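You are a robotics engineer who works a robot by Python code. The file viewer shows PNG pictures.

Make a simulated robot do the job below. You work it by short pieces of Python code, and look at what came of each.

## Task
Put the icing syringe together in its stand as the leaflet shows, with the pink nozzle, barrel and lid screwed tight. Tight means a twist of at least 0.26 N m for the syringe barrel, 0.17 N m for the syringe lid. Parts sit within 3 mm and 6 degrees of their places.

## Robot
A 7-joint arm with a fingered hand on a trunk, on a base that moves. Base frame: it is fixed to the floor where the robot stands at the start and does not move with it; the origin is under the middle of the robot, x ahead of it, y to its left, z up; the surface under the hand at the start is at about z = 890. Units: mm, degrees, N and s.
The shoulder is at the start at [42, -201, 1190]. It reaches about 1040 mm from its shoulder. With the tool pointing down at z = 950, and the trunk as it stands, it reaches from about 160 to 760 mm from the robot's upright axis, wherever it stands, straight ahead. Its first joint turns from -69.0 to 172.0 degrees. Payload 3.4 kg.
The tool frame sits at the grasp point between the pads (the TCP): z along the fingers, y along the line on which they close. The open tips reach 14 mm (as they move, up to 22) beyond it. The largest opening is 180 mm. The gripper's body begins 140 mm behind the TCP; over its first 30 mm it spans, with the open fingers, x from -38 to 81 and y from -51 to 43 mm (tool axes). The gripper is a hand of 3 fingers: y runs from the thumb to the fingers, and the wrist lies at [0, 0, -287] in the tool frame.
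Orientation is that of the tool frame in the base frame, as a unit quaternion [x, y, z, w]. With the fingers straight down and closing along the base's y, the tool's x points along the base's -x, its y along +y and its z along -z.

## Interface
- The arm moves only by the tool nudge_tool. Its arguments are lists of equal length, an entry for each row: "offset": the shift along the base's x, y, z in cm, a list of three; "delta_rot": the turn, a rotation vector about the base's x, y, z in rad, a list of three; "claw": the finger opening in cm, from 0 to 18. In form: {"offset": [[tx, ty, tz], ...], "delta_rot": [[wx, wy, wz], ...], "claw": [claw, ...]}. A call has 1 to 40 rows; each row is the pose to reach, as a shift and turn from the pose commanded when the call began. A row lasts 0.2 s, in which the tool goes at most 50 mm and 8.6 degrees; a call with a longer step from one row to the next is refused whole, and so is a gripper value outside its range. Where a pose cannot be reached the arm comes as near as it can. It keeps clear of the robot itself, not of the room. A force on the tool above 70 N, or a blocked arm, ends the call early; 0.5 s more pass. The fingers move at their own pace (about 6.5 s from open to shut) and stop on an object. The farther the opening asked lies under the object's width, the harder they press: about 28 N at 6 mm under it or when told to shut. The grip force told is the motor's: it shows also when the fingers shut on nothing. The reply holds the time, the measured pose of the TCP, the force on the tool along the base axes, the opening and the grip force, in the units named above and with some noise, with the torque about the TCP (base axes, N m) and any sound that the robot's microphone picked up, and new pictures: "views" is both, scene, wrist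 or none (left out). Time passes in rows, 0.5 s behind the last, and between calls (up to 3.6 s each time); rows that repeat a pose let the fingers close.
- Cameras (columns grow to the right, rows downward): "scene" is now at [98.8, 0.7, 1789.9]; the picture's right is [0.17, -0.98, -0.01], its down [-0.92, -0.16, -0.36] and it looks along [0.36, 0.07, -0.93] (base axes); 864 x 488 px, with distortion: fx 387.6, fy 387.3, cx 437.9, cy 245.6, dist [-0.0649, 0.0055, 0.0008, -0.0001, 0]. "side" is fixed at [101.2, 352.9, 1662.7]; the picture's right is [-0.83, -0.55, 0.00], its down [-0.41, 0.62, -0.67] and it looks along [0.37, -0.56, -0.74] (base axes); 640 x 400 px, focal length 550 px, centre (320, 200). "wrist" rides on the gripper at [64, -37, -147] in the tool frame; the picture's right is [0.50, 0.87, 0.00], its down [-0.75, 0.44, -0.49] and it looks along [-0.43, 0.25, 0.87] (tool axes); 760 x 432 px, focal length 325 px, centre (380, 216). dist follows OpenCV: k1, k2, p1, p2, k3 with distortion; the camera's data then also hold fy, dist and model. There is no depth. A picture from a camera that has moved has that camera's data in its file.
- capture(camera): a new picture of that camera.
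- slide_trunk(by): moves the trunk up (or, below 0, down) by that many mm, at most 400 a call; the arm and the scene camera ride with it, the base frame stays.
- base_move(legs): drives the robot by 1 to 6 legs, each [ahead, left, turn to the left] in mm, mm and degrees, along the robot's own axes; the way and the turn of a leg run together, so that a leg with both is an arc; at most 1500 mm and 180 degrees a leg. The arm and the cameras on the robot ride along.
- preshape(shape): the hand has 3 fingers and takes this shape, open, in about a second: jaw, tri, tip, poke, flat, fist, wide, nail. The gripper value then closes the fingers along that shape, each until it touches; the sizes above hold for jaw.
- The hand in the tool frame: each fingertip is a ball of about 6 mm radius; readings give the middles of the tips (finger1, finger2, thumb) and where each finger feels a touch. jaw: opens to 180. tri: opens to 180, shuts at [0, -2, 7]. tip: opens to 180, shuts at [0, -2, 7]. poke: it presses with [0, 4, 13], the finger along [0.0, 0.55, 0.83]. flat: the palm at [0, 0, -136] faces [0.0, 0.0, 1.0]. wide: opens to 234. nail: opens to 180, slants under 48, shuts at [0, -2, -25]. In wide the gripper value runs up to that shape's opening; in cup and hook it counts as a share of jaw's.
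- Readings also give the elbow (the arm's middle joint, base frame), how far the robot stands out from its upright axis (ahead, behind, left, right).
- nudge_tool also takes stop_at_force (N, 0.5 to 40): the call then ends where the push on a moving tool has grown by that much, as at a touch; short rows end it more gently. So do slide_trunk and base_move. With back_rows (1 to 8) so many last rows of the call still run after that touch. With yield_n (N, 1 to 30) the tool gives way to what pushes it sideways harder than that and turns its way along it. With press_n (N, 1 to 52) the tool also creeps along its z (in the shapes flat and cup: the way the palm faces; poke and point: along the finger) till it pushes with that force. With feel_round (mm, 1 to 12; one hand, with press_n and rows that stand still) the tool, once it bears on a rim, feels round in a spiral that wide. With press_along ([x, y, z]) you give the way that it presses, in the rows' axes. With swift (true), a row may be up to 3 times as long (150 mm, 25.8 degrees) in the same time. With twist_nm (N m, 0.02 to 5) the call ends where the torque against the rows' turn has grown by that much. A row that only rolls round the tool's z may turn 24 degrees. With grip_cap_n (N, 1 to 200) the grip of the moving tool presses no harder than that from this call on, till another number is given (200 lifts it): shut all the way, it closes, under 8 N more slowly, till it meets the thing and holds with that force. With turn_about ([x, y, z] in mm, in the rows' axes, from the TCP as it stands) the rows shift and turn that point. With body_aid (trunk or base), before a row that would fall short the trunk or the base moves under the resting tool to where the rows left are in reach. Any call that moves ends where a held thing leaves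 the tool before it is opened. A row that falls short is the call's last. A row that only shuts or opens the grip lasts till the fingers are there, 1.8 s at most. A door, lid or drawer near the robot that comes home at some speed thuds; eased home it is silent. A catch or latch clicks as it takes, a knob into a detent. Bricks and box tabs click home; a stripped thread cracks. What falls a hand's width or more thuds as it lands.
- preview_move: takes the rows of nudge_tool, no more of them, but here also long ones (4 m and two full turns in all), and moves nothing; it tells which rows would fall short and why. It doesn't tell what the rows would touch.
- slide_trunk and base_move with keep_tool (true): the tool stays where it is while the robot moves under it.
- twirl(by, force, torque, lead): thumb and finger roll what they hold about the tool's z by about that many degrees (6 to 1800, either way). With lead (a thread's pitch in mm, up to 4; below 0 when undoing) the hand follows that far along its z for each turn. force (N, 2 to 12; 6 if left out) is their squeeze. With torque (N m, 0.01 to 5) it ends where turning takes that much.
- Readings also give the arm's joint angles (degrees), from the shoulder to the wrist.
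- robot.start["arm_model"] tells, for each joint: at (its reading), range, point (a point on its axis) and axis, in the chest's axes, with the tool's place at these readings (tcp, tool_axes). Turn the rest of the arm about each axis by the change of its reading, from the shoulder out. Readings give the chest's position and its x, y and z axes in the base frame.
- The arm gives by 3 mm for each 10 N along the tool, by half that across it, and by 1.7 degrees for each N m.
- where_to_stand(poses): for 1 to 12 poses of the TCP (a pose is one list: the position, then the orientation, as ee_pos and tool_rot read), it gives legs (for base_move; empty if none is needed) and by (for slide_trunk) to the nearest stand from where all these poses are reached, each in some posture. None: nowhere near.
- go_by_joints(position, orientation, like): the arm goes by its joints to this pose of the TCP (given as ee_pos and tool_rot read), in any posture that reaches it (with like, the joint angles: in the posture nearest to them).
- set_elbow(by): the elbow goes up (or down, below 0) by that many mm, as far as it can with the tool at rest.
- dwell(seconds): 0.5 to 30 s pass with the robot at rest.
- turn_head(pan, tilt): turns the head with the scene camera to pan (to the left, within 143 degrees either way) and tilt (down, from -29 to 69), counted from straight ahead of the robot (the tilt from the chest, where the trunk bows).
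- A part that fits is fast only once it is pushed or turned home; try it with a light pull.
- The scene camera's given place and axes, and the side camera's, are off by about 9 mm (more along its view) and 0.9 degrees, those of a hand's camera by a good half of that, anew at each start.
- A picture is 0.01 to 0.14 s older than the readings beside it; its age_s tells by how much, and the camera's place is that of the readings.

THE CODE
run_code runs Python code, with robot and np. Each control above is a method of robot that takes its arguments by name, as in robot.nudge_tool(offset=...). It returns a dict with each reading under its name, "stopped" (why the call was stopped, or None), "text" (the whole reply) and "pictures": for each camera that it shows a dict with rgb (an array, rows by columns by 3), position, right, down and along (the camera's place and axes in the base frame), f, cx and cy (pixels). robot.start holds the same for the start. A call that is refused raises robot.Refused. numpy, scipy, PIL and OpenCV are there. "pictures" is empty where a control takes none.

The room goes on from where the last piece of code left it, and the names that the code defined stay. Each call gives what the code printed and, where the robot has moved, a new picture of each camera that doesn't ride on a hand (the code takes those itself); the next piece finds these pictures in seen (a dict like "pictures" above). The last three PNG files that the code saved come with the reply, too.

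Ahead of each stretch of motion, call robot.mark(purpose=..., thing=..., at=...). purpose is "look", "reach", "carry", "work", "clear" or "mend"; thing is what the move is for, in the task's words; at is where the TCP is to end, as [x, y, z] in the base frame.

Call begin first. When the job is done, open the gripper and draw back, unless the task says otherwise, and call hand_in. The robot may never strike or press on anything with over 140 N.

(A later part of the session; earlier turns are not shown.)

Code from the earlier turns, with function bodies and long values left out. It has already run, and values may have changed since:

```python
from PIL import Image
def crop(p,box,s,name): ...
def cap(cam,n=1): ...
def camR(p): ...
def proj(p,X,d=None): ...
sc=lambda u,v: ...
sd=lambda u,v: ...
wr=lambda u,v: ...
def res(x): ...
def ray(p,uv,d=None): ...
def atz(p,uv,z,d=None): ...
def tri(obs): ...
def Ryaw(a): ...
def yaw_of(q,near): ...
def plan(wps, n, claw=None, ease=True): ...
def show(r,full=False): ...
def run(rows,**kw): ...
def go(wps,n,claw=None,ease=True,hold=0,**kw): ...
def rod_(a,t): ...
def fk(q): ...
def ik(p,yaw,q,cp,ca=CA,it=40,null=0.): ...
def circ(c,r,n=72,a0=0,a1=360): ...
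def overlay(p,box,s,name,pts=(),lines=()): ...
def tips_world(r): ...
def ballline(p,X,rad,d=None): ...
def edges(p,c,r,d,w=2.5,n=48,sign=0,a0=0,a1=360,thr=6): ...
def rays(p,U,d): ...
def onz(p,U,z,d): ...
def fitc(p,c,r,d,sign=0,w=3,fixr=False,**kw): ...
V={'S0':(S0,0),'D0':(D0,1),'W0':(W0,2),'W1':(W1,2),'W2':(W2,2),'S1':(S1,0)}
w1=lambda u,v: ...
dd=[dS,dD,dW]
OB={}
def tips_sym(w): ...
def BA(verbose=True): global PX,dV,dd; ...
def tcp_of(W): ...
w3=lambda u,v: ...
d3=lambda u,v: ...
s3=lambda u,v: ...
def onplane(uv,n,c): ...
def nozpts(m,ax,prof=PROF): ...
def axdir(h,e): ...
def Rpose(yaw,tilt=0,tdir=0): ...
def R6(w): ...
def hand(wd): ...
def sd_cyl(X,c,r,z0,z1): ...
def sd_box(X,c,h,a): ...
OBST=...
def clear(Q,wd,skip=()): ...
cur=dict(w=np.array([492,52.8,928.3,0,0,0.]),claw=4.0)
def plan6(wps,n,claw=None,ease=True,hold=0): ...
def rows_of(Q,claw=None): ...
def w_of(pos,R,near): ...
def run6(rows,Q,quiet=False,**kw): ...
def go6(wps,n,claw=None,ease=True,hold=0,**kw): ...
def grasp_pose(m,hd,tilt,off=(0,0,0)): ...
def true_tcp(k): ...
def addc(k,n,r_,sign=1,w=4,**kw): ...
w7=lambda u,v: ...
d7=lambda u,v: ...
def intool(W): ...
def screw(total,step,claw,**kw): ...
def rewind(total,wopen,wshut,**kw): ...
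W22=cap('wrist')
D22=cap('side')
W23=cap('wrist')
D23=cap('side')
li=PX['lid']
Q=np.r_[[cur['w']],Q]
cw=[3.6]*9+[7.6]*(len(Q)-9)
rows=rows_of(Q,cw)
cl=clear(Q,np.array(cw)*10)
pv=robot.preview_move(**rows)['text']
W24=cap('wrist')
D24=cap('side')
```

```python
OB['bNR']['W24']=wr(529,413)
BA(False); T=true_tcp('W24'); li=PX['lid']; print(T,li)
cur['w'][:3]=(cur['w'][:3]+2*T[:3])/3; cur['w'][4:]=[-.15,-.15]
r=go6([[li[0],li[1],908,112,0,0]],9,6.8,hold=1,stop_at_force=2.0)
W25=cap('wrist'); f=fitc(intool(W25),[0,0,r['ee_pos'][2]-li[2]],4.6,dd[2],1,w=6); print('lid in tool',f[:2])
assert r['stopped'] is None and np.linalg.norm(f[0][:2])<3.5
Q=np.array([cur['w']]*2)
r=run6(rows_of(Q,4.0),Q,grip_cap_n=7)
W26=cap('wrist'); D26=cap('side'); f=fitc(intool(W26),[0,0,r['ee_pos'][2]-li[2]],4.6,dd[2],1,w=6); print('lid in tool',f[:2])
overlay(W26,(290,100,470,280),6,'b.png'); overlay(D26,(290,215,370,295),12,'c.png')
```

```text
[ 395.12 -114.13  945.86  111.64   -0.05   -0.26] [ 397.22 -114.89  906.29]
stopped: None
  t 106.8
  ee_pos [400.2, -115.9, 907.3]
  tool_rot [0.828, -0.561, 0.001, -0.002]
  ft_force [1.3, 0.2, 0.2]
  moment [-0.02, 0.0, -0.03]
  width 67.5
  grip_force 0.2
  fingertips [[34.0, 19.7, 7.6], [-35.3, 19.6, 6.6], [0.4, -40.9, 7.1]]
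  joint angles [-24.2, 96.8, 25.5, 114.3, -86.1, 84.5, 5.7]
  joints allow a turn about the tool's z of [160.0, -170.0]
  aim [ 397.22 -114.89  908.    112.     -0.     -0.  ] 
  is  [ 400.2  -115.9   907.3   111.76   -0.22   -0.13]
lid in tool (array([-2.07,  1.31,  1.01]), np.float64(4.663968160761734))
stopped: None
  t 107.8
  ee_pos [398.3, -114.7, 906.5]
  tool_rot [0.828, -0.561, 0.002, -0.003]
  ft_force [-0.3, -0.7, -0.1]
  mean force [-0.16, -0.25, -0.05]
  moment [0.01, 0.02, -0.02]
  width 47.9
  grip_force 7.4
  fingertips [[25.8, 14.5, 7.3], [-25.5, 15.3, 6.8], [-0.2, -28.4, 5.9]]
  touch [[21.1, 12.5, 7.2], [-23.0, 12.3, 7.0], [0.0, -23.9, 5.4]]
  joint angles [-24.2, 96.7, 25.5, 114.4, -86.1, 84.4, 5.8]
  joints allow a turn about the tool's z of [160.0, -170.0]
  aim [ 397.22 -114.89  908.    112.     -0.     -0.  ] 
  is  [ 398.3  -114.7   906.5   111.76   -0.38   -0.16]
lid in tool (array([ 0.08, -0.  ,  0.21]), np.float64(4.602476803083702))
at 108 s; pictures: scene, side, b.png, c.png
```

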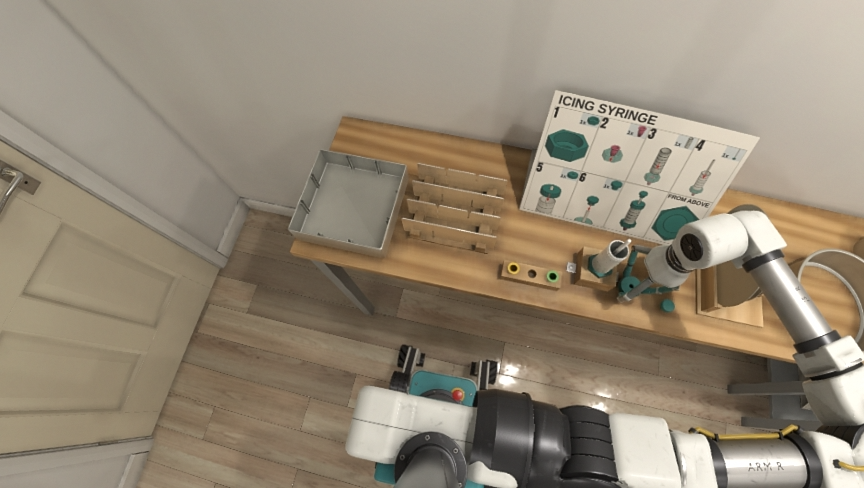

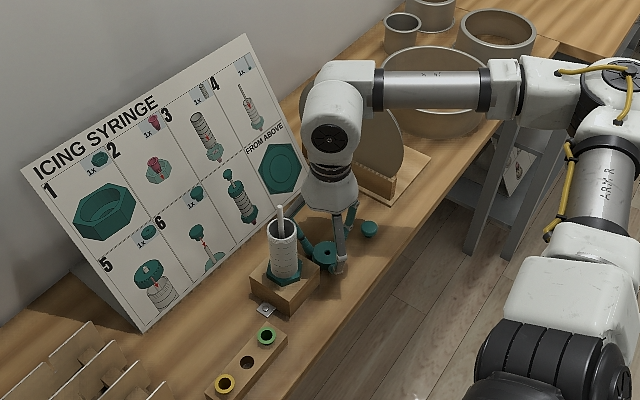

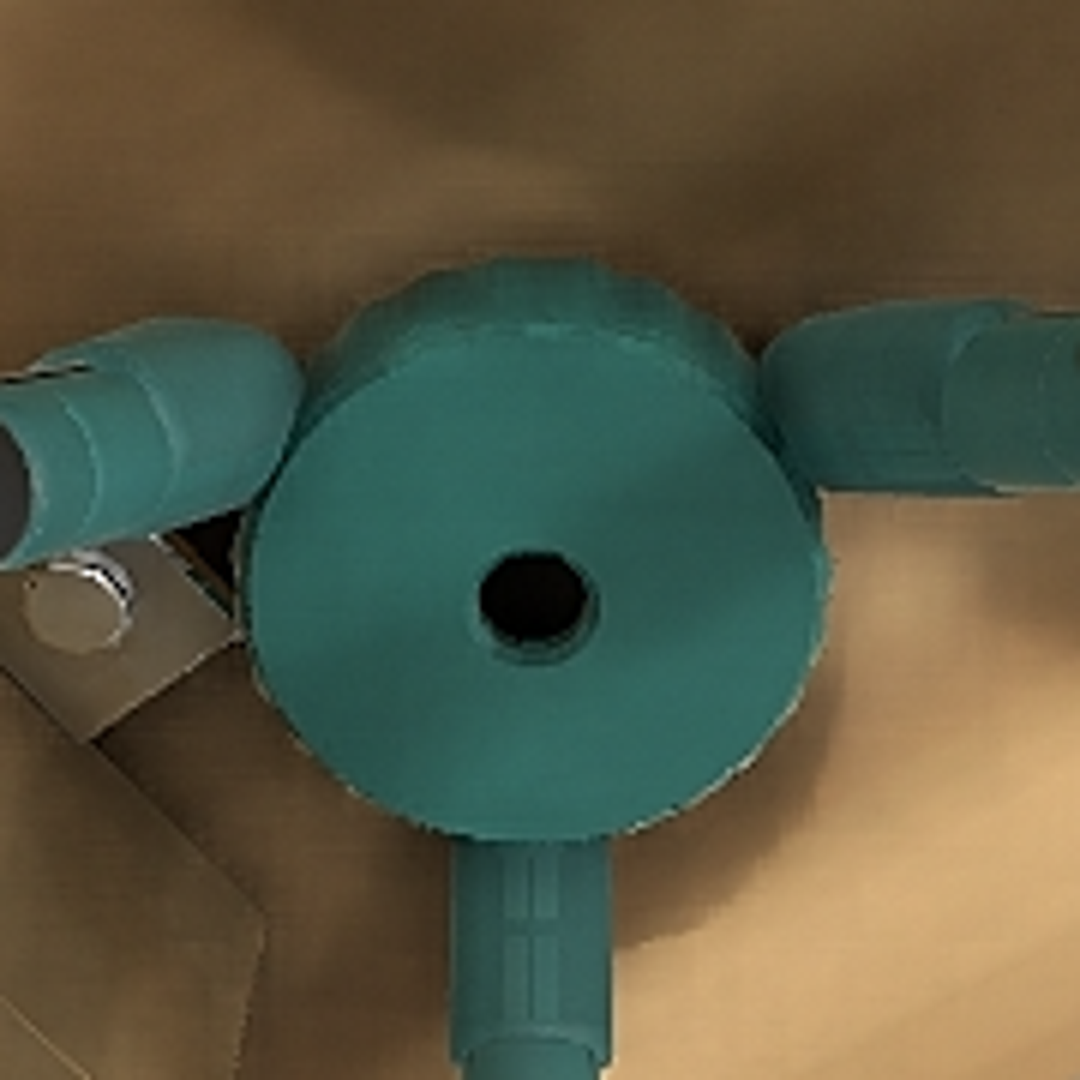

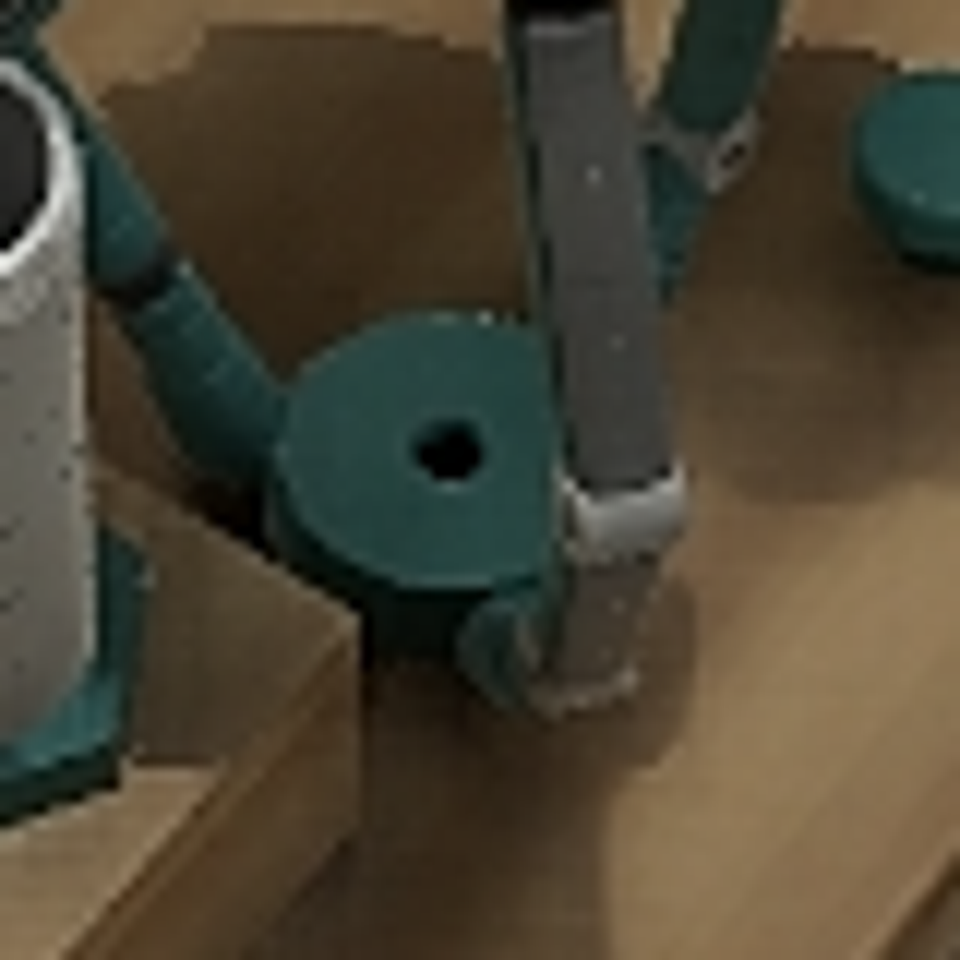

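```python
S26=seen['scene']
print('rod top by side camera',[atz(D24,(240+39.8,170+36.6),z,dV['D0']) for z in (1090,1092,1094)])
cur['w'][:3]=[398,-115.2,907.4]; bt=PX['btop']
rows,Q=plan6([[397,-120,970,116,0,0],[397,-122,1050,150,0,0],[406,-90,1122,200,0,0],[bt[0],bt[1],1115,248,0,0]],28,4.0,hold=2)
print(np.abs(np.diff(Q[:,3])).max(),np.array([min(OBST[n](circ(q[:3]-[0,0,16],26)).min() for n in ('rod','barrel','block')) for q in Q]).round()); cl=clear(Q,50); print(cl); pv=robot.preview_move(**rows)['text']; print(pv)
assert 'every row' in pv and min(v[0] for v in cl.values())>7
robot.mark(purpose='carry',thing='syringe lid',at=[422,-27,1055])
r=run6(rows,Q)
W27=cap('wrist'); D27=cap('side'); S27=cap('scene'); V['W27']=(W27,2)
overlay(W27,(0,0,760,432),1.6,'a.png'); overlay(W27,(290,80,470,260),6,'b.png'); overlay(D27,(235,160,335,270),10,'c.png')
```

```text
rod top by side camera [array([ 424.55,  -29.69, 1090.  ]), array([ 423.41,  -28.33, 1092.  ]), array([ 422.27,  -26.98, 1094.  ])]
7.339668528750167 [24. 25. 26. 27. 28. 32. 42. 50. 51. 51. 51. 51. 50. 49. 51. 54. 48. 43. 37. 31. 23. 16. 11. 10. 13. 18. 22. 23. 23. 23.]
{'rod': (20.3, 'f10', 24), 'block': (19.5, 'th2', 0), 'barrel': (27.2, 'th1', 10), 'knob': (25.2, 'f11', 0)}
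every row is in reach
fingertips at the last pose, as now bent (base frame): [[445.0, -10.0, 1107.0], [427.0, -58.0, 1107.0], [397.0, -17.0, 1108.0]]
stopped: None
  t 113.9
  ee_pos [421.9, -29.7, 1115.1]
  tool_rot [0.831, 0.557, 0.0, -0.003]
  ft_force [-0.7, 0.0, -1.0]
  mean force [0.25, -0.23, -0.11]
  moment [-0.01, 0.0, 0.01]
  width 47.3
  grip_force 7.8
  fingertips [[24.9, 15.3, 6.1], [-25.1, 16.2, 6.5], [-0.2, -28.4, 5.9]]
  touch [[21.3, 14.1, 7.0], [-21.3, 13.3, 7.5], [-0.2, -22.9, 6.2]]
  joint angles [-25.5, 116.3, 48.1, 106.9, -63.7, 97.3, -122.1]
  joints allow a turn about the tool's z of [320.0, -50.0]
  aim [ 422.08  -27.04 1115.    248.      0.      0.  ] 
  is  [ 421.9   -29.7  1115.1   247.67    0.19   -0.29]
at 114 s; pictures: scene, side, a.png, b.png, c.png
```

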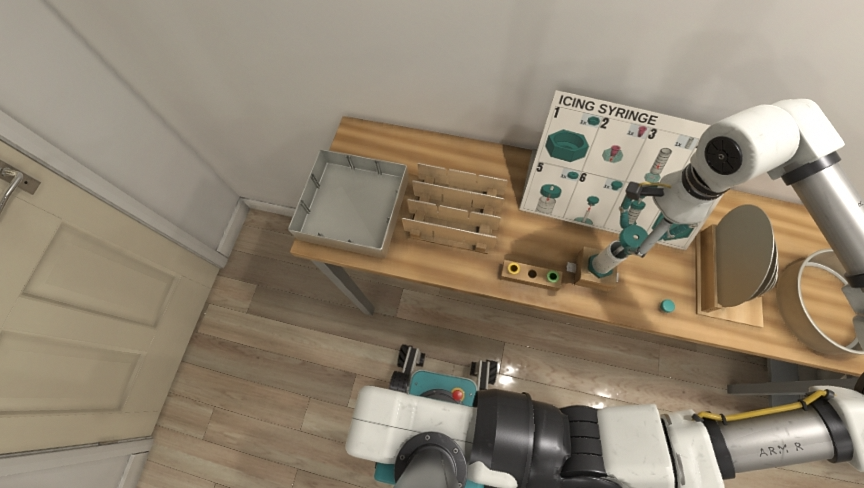

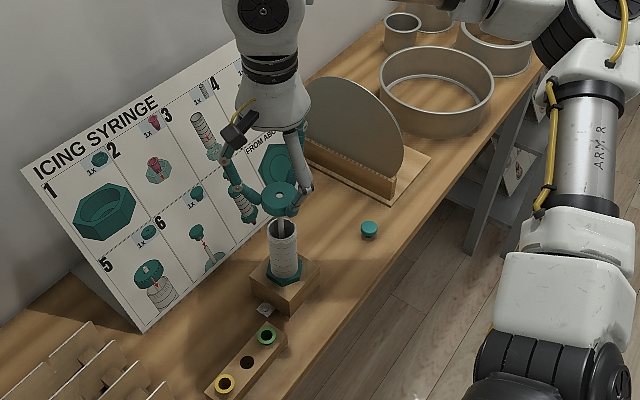

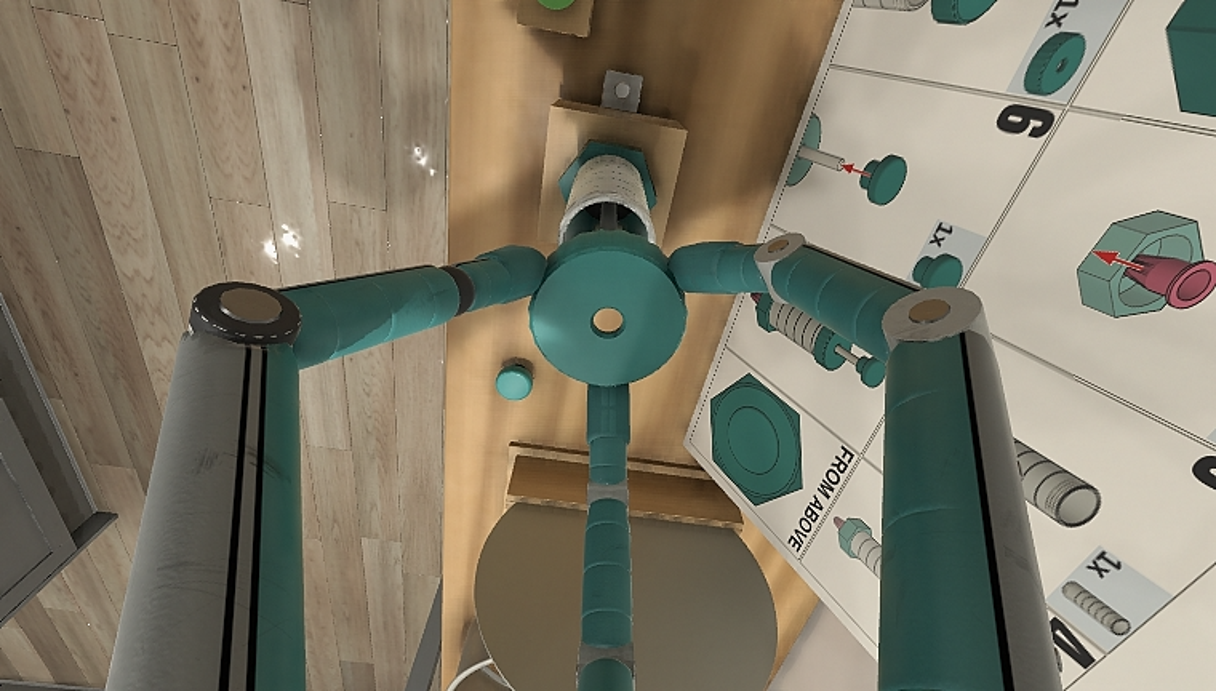

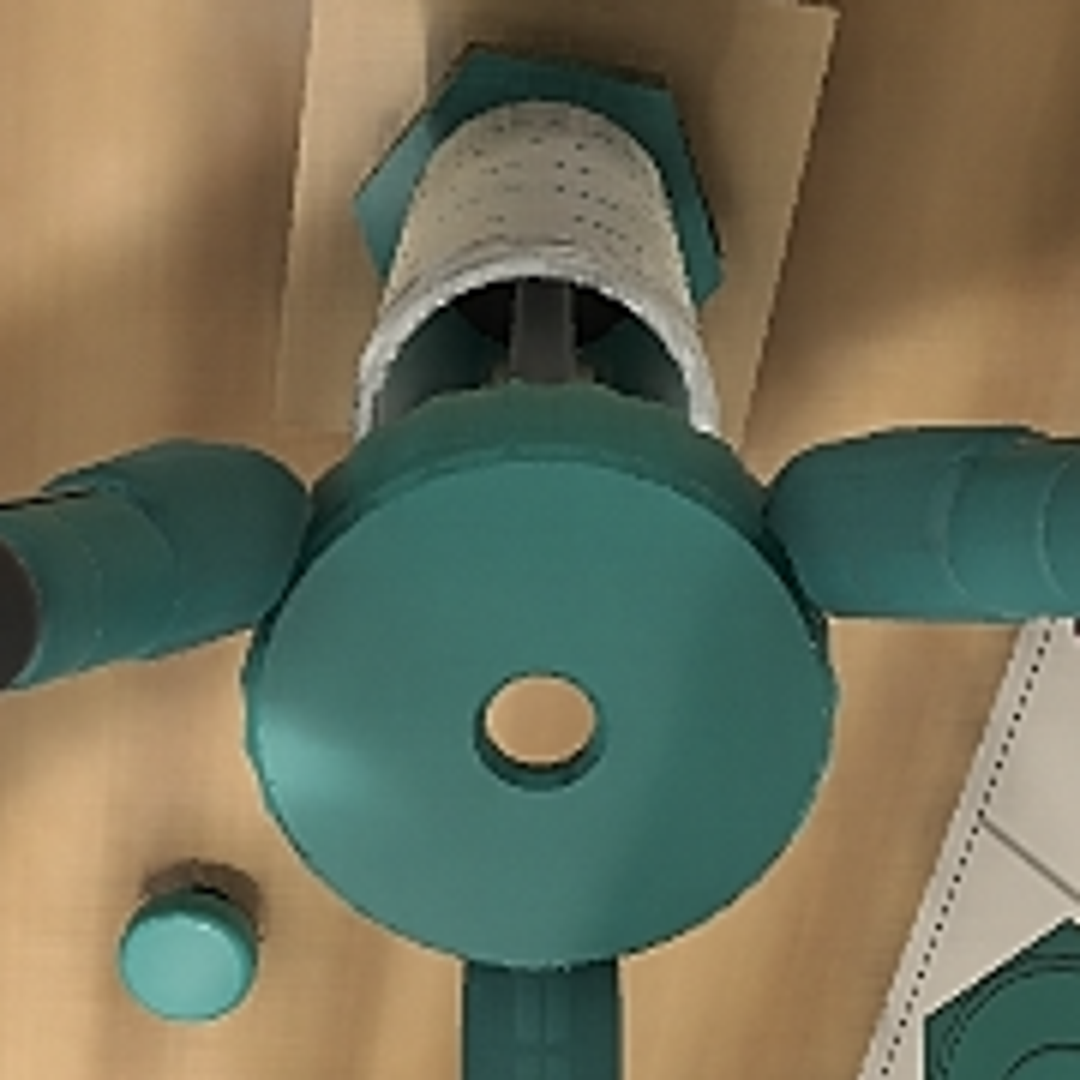

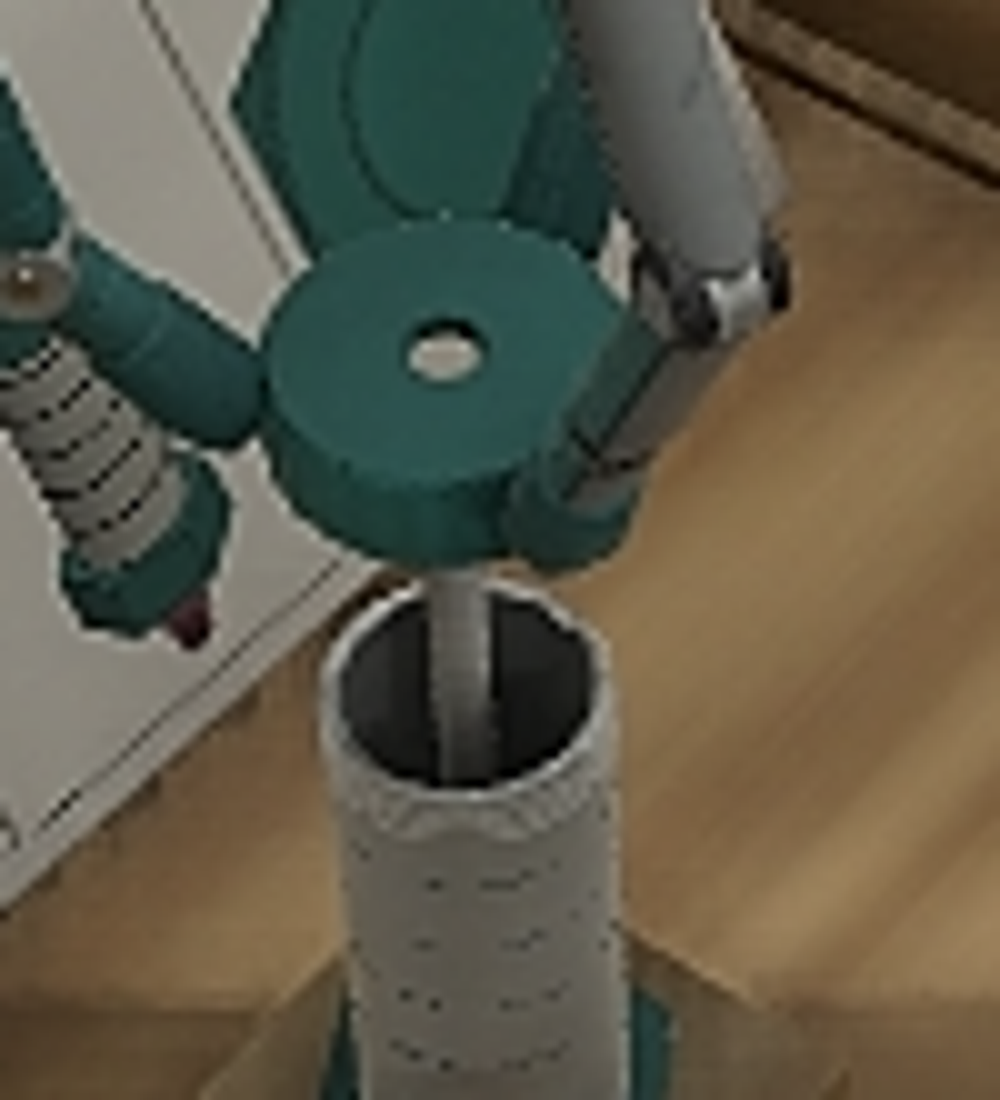

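```python
addc('W27','btop',18.45,a0=25,a1=170,fixr=True,w=4)
OB['bFL']['W27']=(290+838/6,80+10/6); OB['bNL']['W27']=wr(552,105); OB['scrL']['W27']=wr(622,90); OB['knob']['W27']=(290+188/6,80+963/6)
BA(False); T=true_tcp('W27'); bt=PX['btop']; print(T,bt,tcp_of(W27))
f=fitc(intool(W27),[0,0,-1],5.75,dd[2],0,w=1.5); print(f[:2])
H=tri([(W27,(290+541/6,80+728/6),dV['W27']),(D27,(235+44.7,160+34.8),dV['D0'])]); print('hole top',H)
off=H[:2]-T[:2]; off=0.5*(off+R6(T).apply([0.5,0.2,0])[:2]); print(off)
cur['w'][:3]=(cur['w'][:3]+T[:3])/2
w=np.r_[np.array([422.6,-27.3])-off,1082,248,0,0]
r=go6([np.r_[w[:2],1105,w[3:]],w],14,4.0,ease=False,stop_at_force=1.5)
W28=cap('wrist'); D28=cap('side')
overlay(W28,(290,80,470,260),6,'b.png'); overlay(D28,(235,160,335,270),10,'c.png')
```

```text
W27 btop [-0.07  0.    0.  ] 18.45 48 0.12
[ 422.69  -29.03 1115.46  247.8     0.19   -0.08] [ 422.02  -27.13 1045.73] [ 422.7   -28.97 1115.37]
(array([-0.26,  0.93, -1.  ]), np.float64(5.436543629029628))
hole top [ 423.58  -30.22 1114.07]
[ 0.63 -0.4 ]
stopped: None
  t 117.2
  ee_pos [423.4, -27.4, 1080.9]
  tool_rot [0.831, 0.557, 0.0, -0.003]
  ft_force [-0.6, -0.1, 0.6]
  moment [-0.01, -0.02, -0.02]
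  width 47.3
  grip_force 7.1
  fingertips [[24.9, 15.3, 6.1], [-25.1, 16.2, 6.5], [-0.2, -28.4, 5.9]]
  touch [[20.8, 13.6, 6.7], [-22.1, 14.1, 7.3], [0.3, -24.0, 5.2]]
  joint angles [-27.2, 115.1, 46.2, 109.7, -66.0, 93.7, -121.1]
  joints allow a turn about the tool's z of [320.0, -50.0]
  aim [ 421.97  -26.9  1082.    248.      0.      0.  ] 
  is  [ 423.4   -27.4  1080.9   247.67    0.19   -0.29]
at 117 s; pictures: scene, side, b.png, c.png
```

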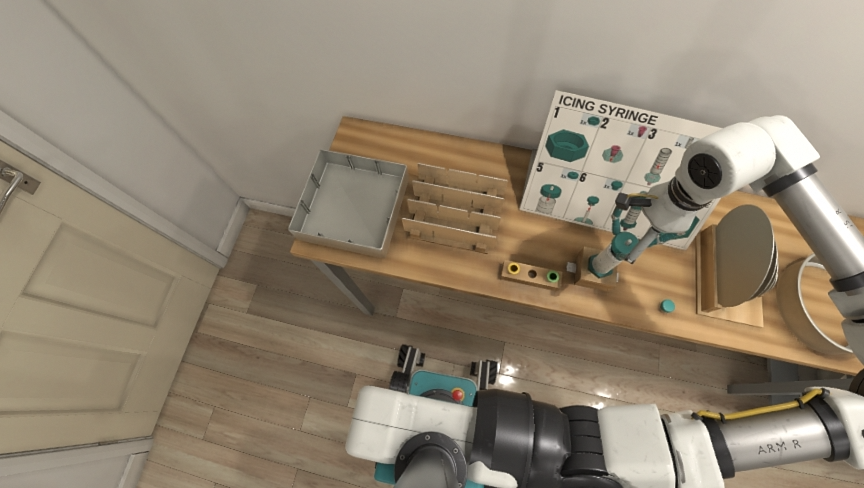

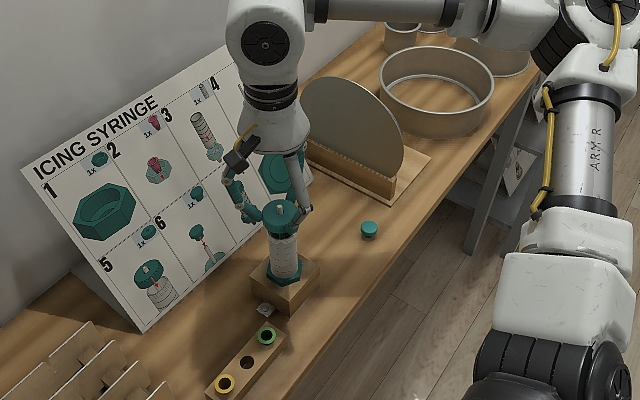

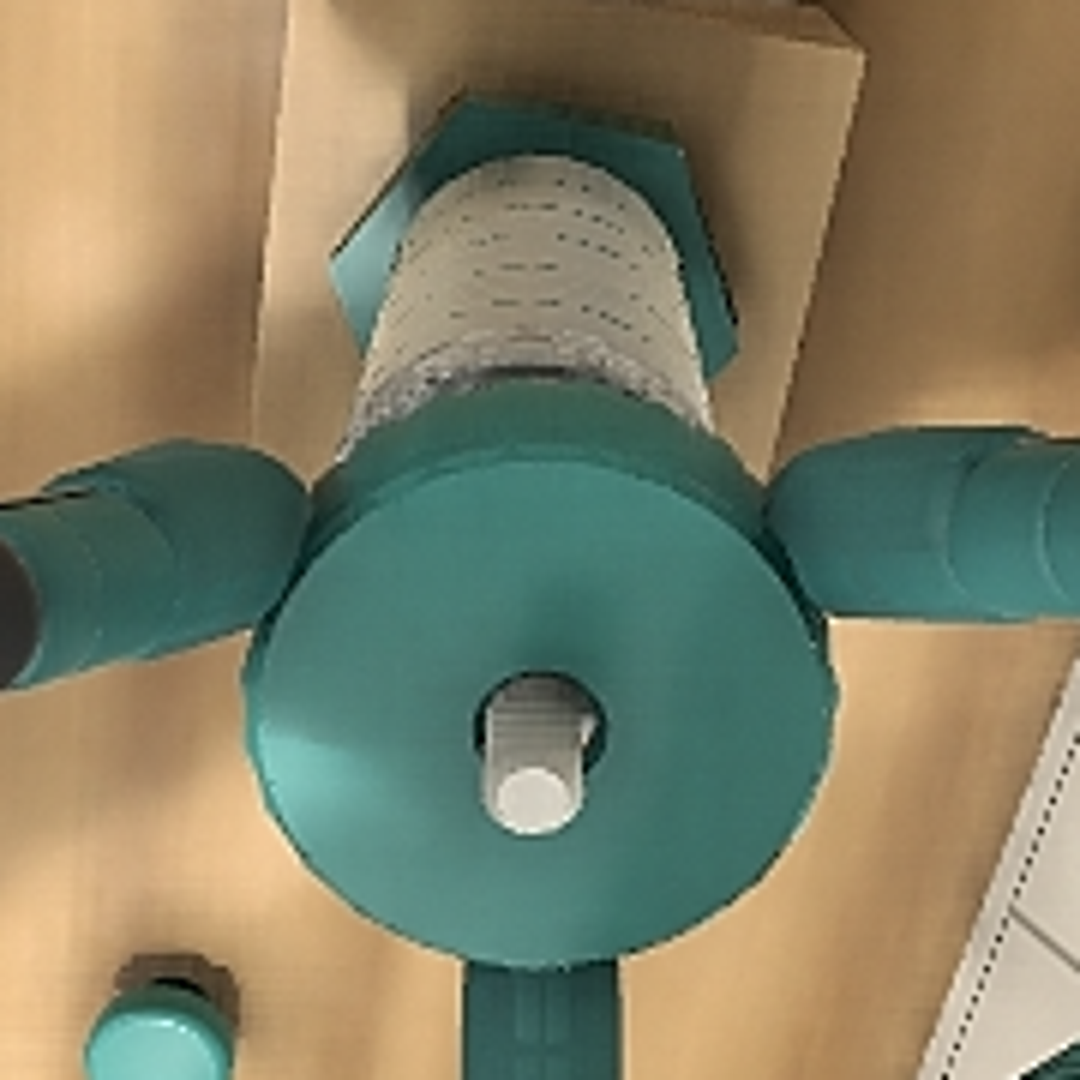

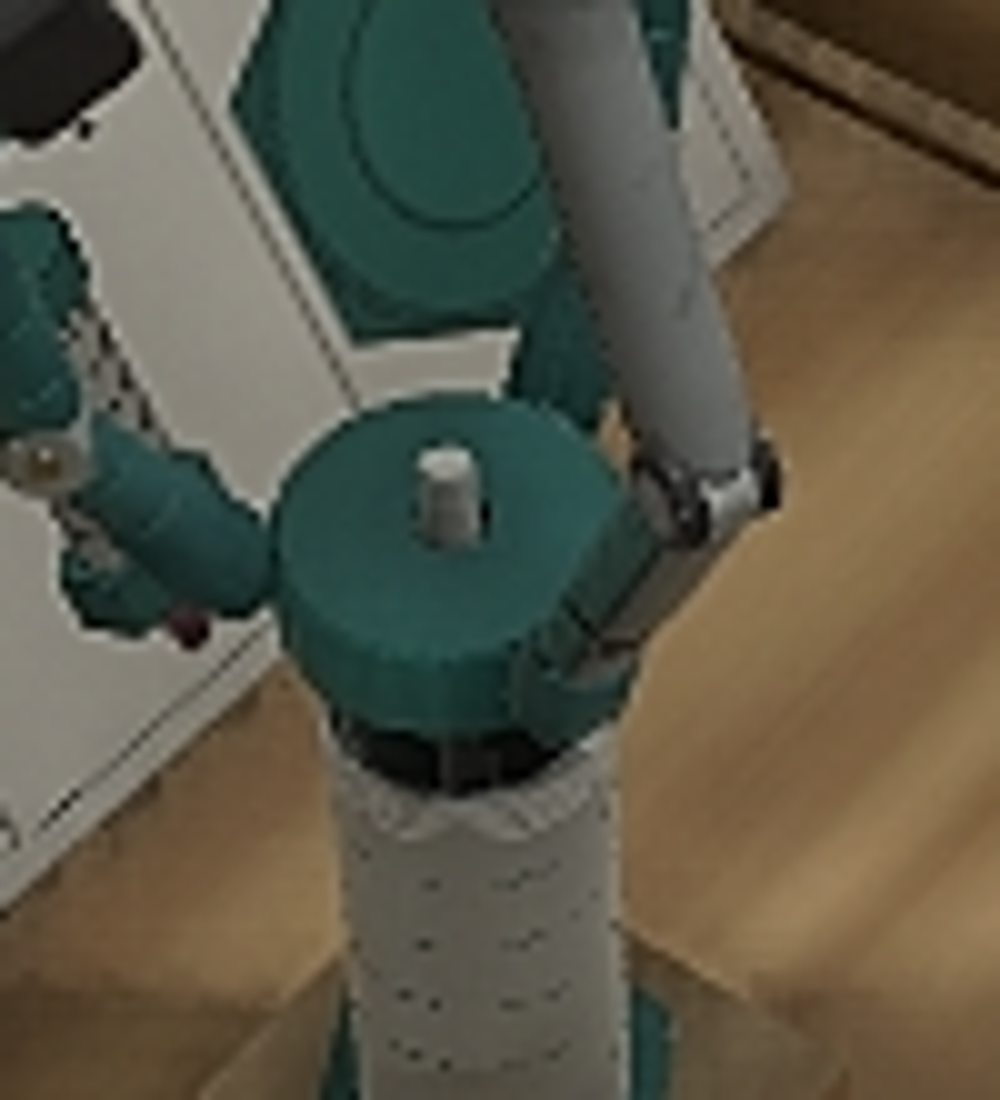

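```python
w=cur['w'].copy(); w[0]-=0.7
Q=np.array([np.r_[w[:2],z,y,0,0] for z,y in zip([1080,1077,1074,1071,1068,1065.5,1063,1061,1059,1057,1055,1053,1051,1049,1047],[252,259,266,273,280,284]+[284]*9)])
r=run6(rows_of(Q,4.0),Q,stop_at_force=2.5)
W29=cap('wrist'); D29=cap('side')
overlay(W29,(290,100,470,280),6,'b.png'); overlay(D29,(235,160,335,270),10,'c.png')
```

```text
stopped: stopped in row 13: the force on the tool changed by as much as was asked; the commanded pose now lies on the row's line, as far along as the tool got
  t 120.3
  ee_pos [421.8, -27.4, 1057.0]
  tool_rot [0.617, 0.787, -0.001, -0.002]
  ft_force [-0.8, 0.2, 1.4]
  moment [-0.02, 0.01, -0.01]
  width 47.4
  grip_force 7.0
  fingertips [[24.9, 15.3, 6.1], [-24.8, 15.2, 6.5], [-0.1, -28.0, 7.5]]
  touch [[21.5, 12.8, 7.5], [-22.6, 13.9, 6.7], [0.1, -23.3, 5.8]]
  joint angles [-31.0, 113.4, 48.1, 111.5, -68.8, 92.5, -155.8]
  joints allow a turn about the tool's z of [350.0, -10.0]
  stopped in row 13 the force on the tool changed by as much as was asked; the commanded pose now lies on the row's line, as far along as the tool got
  aim [ 421.27  -26.9  1047.    284.      0.      0.  ] 
  is  [ 421.8   -27.4  1057.    283.81    0.25   -0.05]
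at 120 s; pictures: scene, side, b.png, c.png
```

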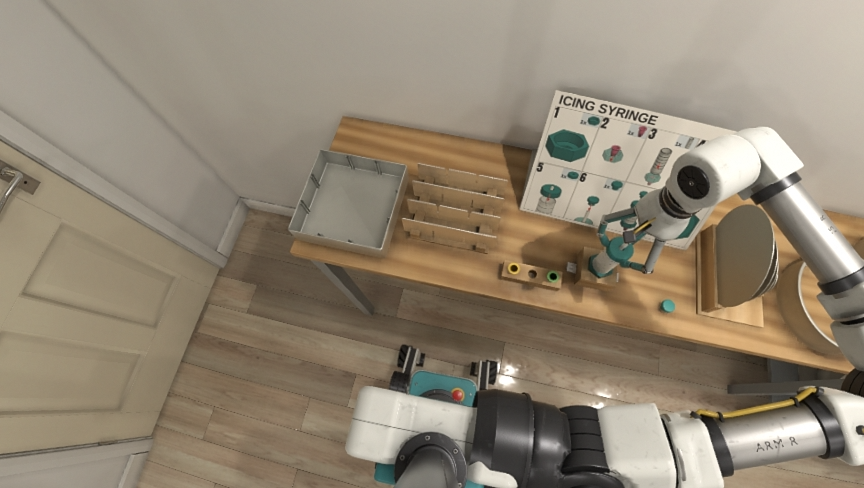

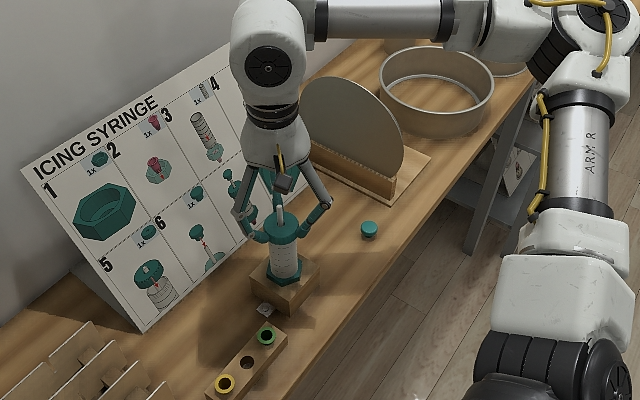

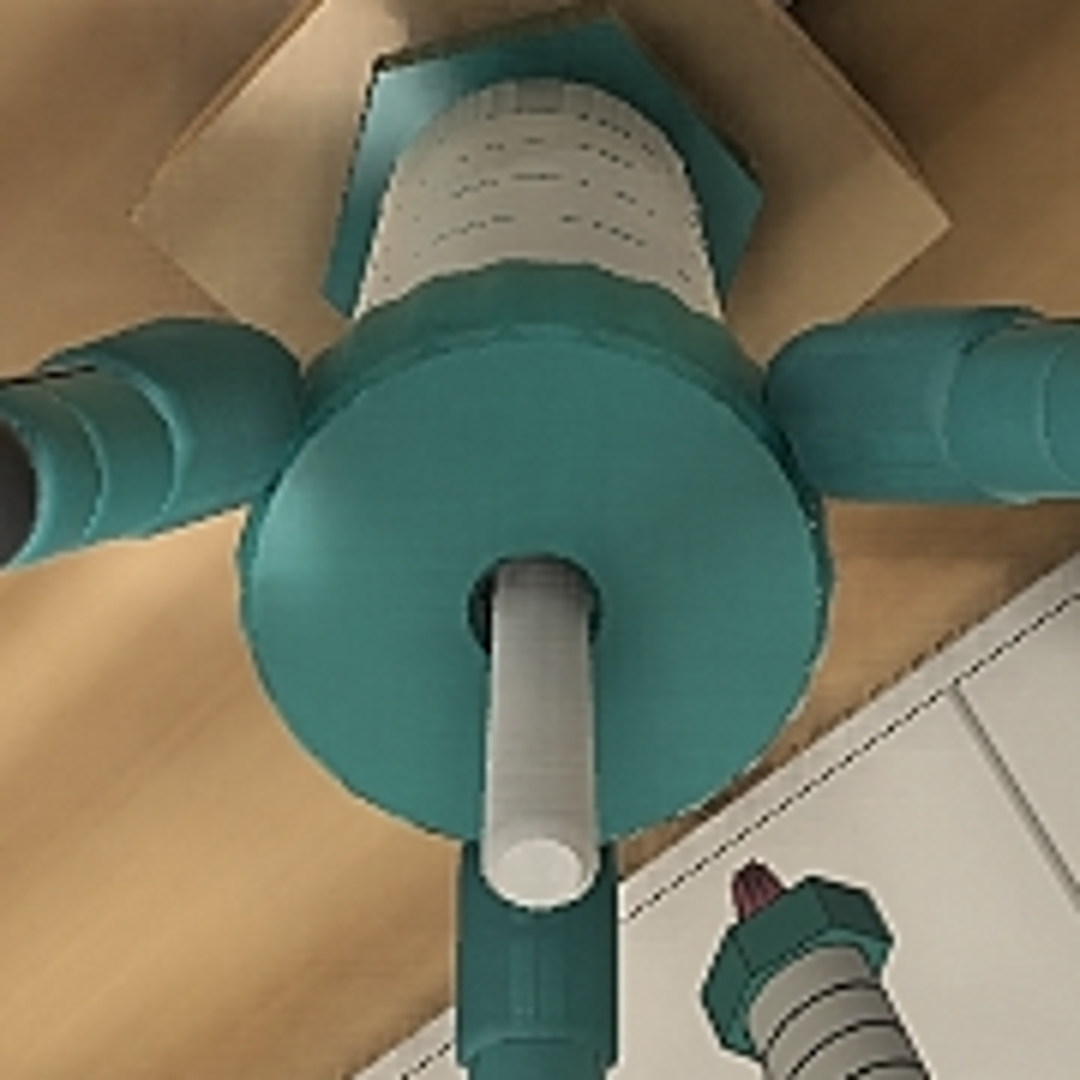

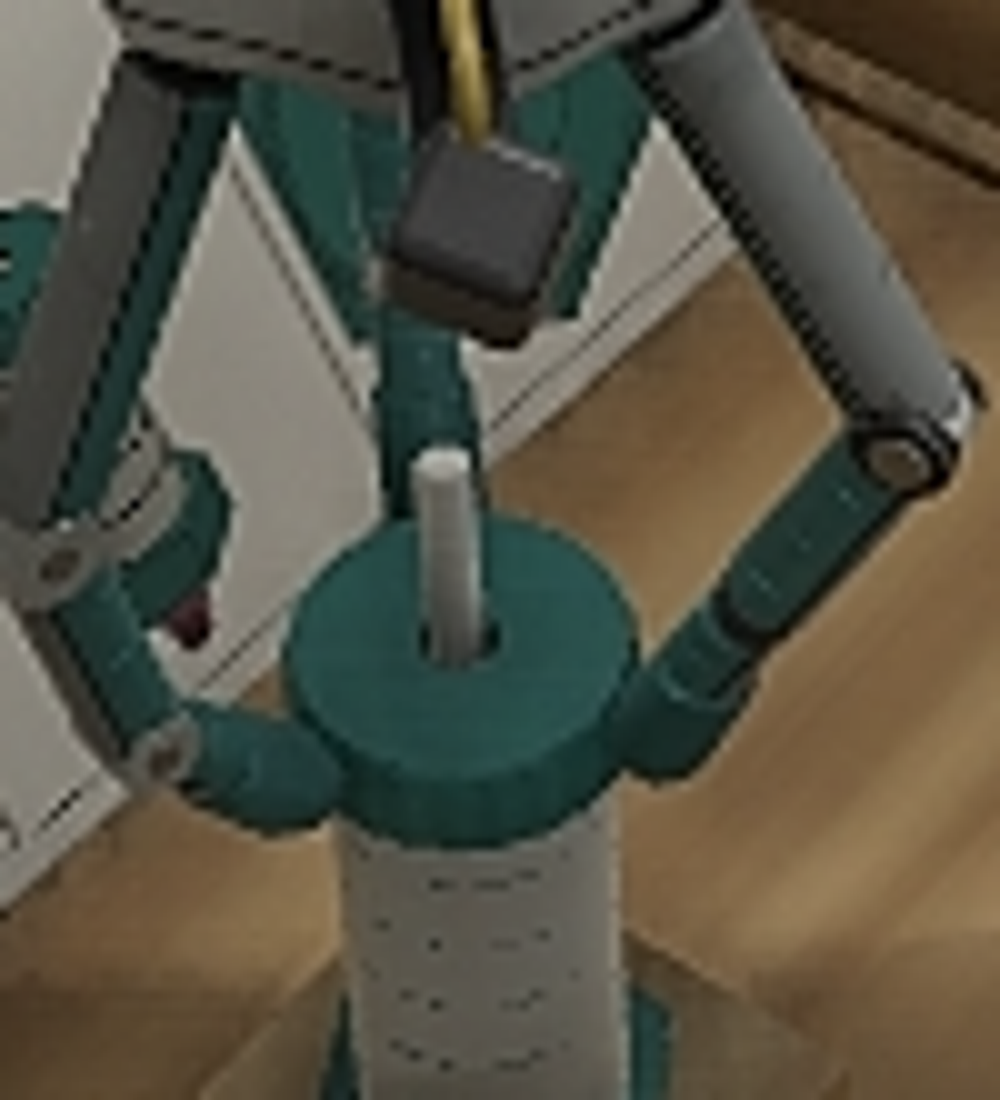

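```python
robot.mark(purpose='work',thing='syringe lid',at=[422,-27,1051])
r=screw(305,12,4.0,press_n=3,twist_nm=0.12,grip_cap_n=9)
W30=cap('wrist'); D30=cap('side')
def lidz(D):
    f=fitc(D,[422.1,-27.1,1053],24.8,dV['D0'],0,w=3,a0=-140,a1=30,fixr=True); o,v=ray(D,proj(D,f[0],dV['D0'])[0],dV['D0']); t=((np.array([422.1,-27.1])-o[:2])@v[:2])/(v[:2]@v[:2]); return o+t*v
print(lidz(D29),lidz(D30))
overlay(W30,(290,100,470,280),6,'b.png'); overlay(D30,(235,160,335,270),10,'c.png')
```

```text
stopped: None
  t 126.2
  ee_pos [422.0, -27.4, 1052.7]
  tool_rot [0.184, 0.983, 0.002, -0.003]
  ft_force [0.5, -1.3, 2.0]
  moment [-0.01, -0.06, 0.03]
  width 46.7
  grip_force 8.4
  fingertips [[24.1, 14.9, 6.8], [-24.8, 15.2, 6.5], [-0.3, -28.2, 5.9]]
  touch [[20.8, 13.3, 6.9], [-22.2, 14.2, 7.0], [0.2, -23.7, 5.5]]
  joint angles [-4.1, 143.1, -0.7, 114.7, -42.1, 62.1, 127.3]
  joints allow a turn about the tool's z of [50.0, -320.0]
  aim [ 421.8   -27.4  1057.    -21.19    0.25   -0.05] 
  is  [ 422.    -27.4  1052.7   -21.2     0.3    -0.29]
[ 422.33  -26.91 1055.88] [ 422.72  -26.58 1051.43]
at 126 s; pictures: scene, side, b.png, c.png
```

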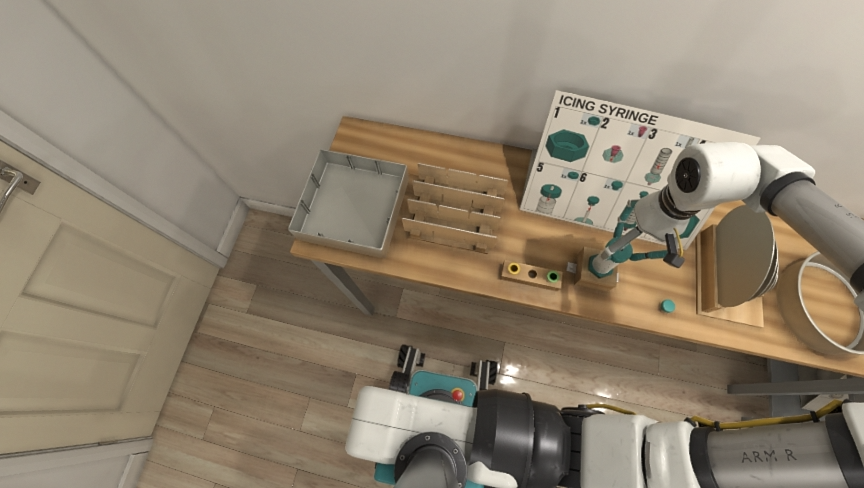

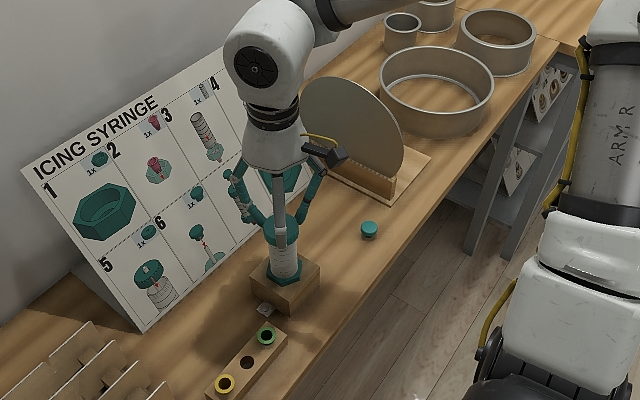

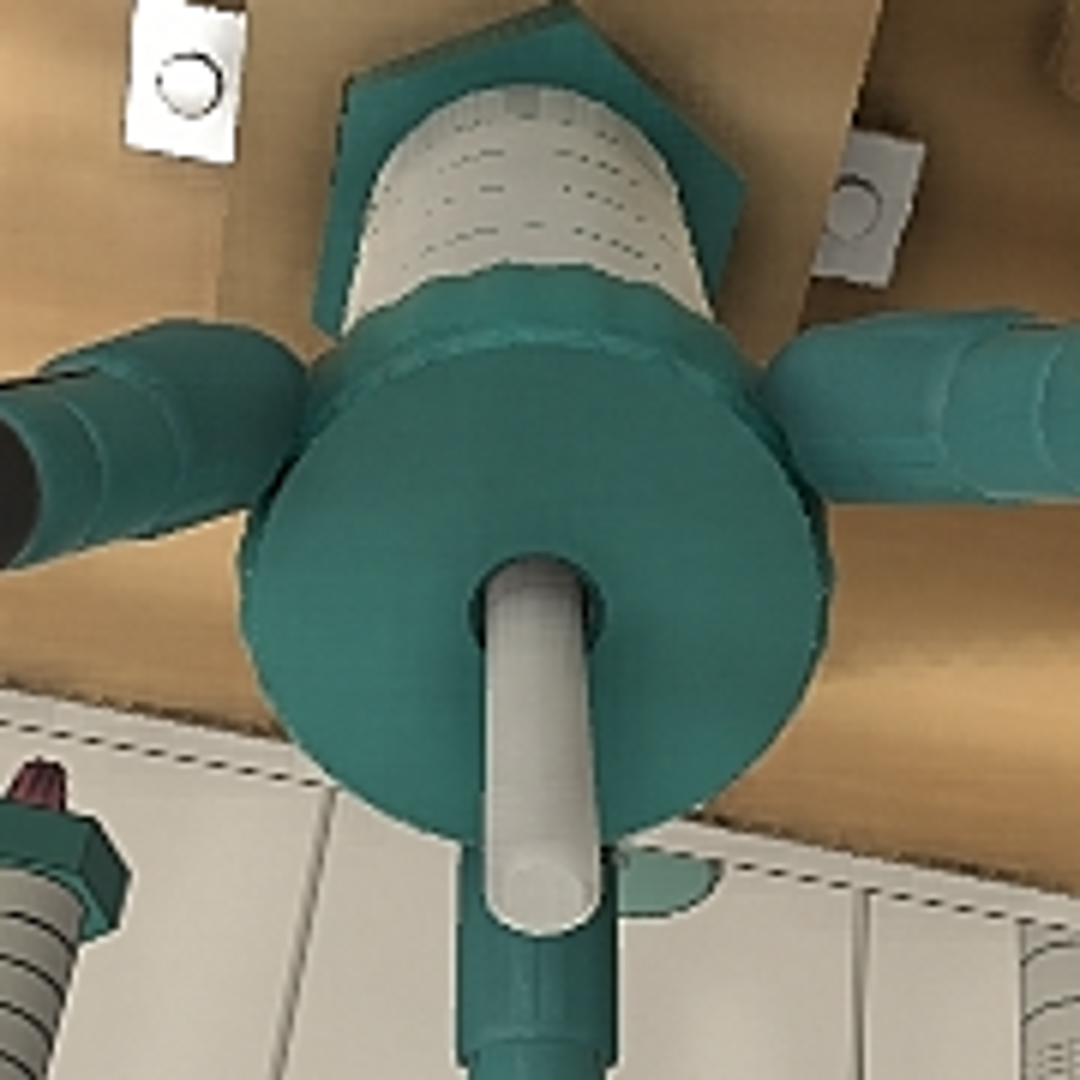

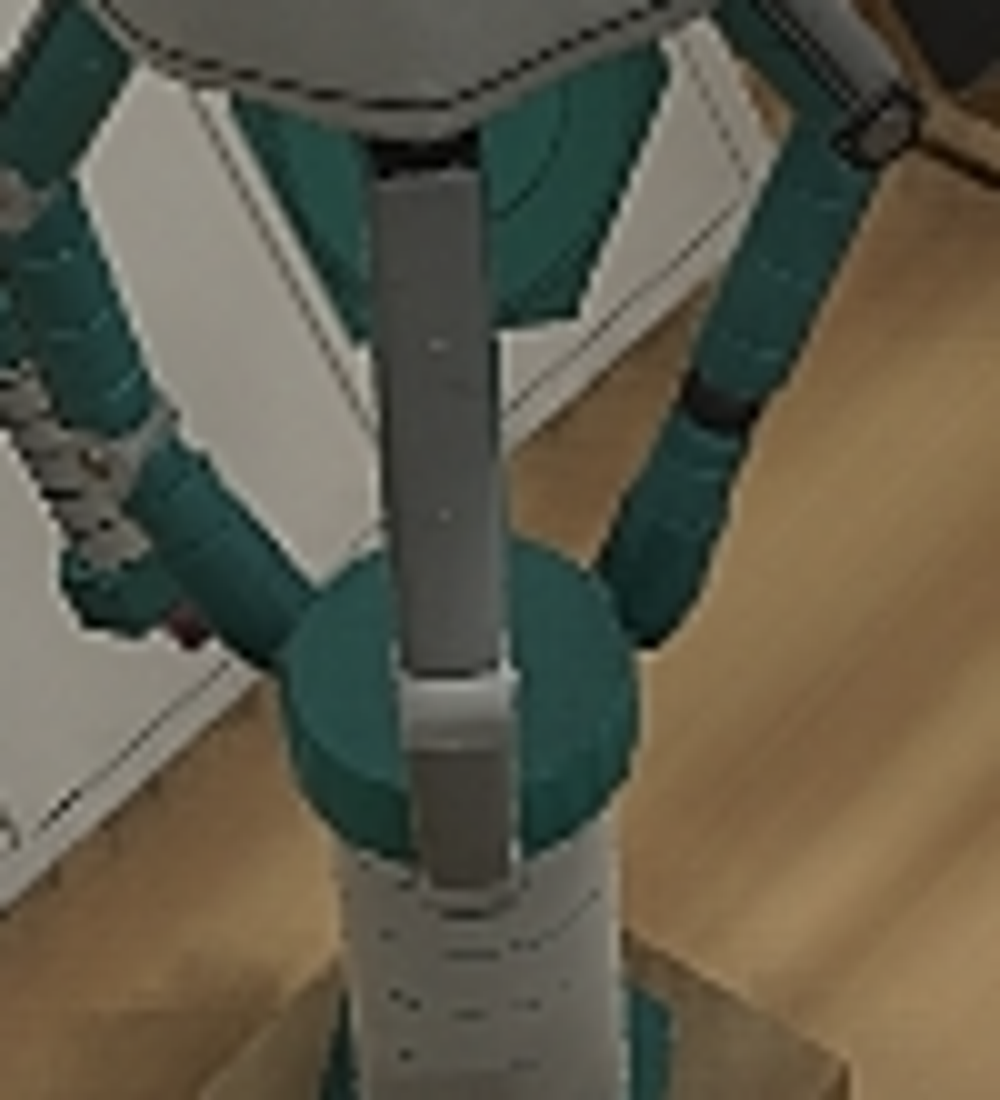

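```python
def rewind(total,wopen,wshut,dz=0,**kw):
    n=int(np.ceil(total/22))+1; v=np.ones(n); v[0]=v[-1]=.5; a=np.r_[0,np.cumsum(v)/v.sum()*total,total,total]
    Q=np.array([cur['w']+[0,0,dz,x,0,0] for x in a]); Q=np.r_[[cur['w']],Q] if dz else Q
    return run6(rows_of(Q,[wopen]*(len(Q)-1)+[wshut]),Q,**kw)
r=rewind(303,6.4,4.0,dz=1.2,grip_cap_n=10)
assert r['stopped'] is None and r['grip_force']>6
r=screw(300,8,4.0,press_n=3,twist_nm=0.12)
W31=cap('wrist'); D31=cap('side'); print(lidz(D31))
overlay(W31,(290,100,470,280),6,'b.png'); overlay(D31,(235,160,335,270),10,'c.png')
```

```text
stopped: None
  t 132.6
  ee_pos [422.1, -28.0, 1052.7]
  tool_rot [0.632, 0.775, -0.002, -0.003]
  ft_force [0.1, -0.4, 0.0]
  mean force [-0.23, -0.02, 0.1]
  moment [-0.05, -0.03, 0.05]
  width 46.3
  grip_force 10.3
  fingertips [[25.6, 14.8, 7.5], [-25.2, 15.9, 6.1], [-0.2, -27.1, 6.0]]
  touch [[20.6, 13.6, 7.1], [-21.8, 12.4, 7.4], [-1.1, -24.7, 6.3]]
  joint angles [-27.9, 114.5, 43.6, 111.6, -67.7, 90.7, -154.5]
  joints allow a turn about the tool's z of [350.0, -20.0]
  aim [ 422.    -27.4  1053.9   281.8     0.3    -0.29] 
  is  [ 422.1   -28.   1052.7   281.61    0.41   -0.04]
stopped: None
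  t 141.1
  ee_pos [421.7, -25.8, 1050.5]
  tool_rot [0.158, 0.988, -0.001, 0.0]
  ft_force [0.8, 0.1, 2.4]
  moment [-0.06, 0.0, 0.04]
  width 46.8
  grip_force 10.1
  fingertips [[23.6, 13.7, 6.9], [-25.2, 14.2, 6.1], [-0.4, -28.3, 6.6]]
  touch [[20.6, 10.7, 6.1], [-21.8, 12.3, 5.5], [-0.9, -24.8, 7.2]]
  joint angles [-3.6, 148.5, -5.2, 115.8, -36.9, 57.8, 119.3]
  joints allow a turn about the tool's z of [50.0, -310.0]
  aim [ 422.    -27.4  1053.9   -18.2     0.3    -0.29] 
  is  [ 421.7   -25.8  1050.5   -18.17    0.02    0.11]
[ 421.79  -27.36 1049.87]
at 141 s; pictures: scene, side, b.png, c.png
```

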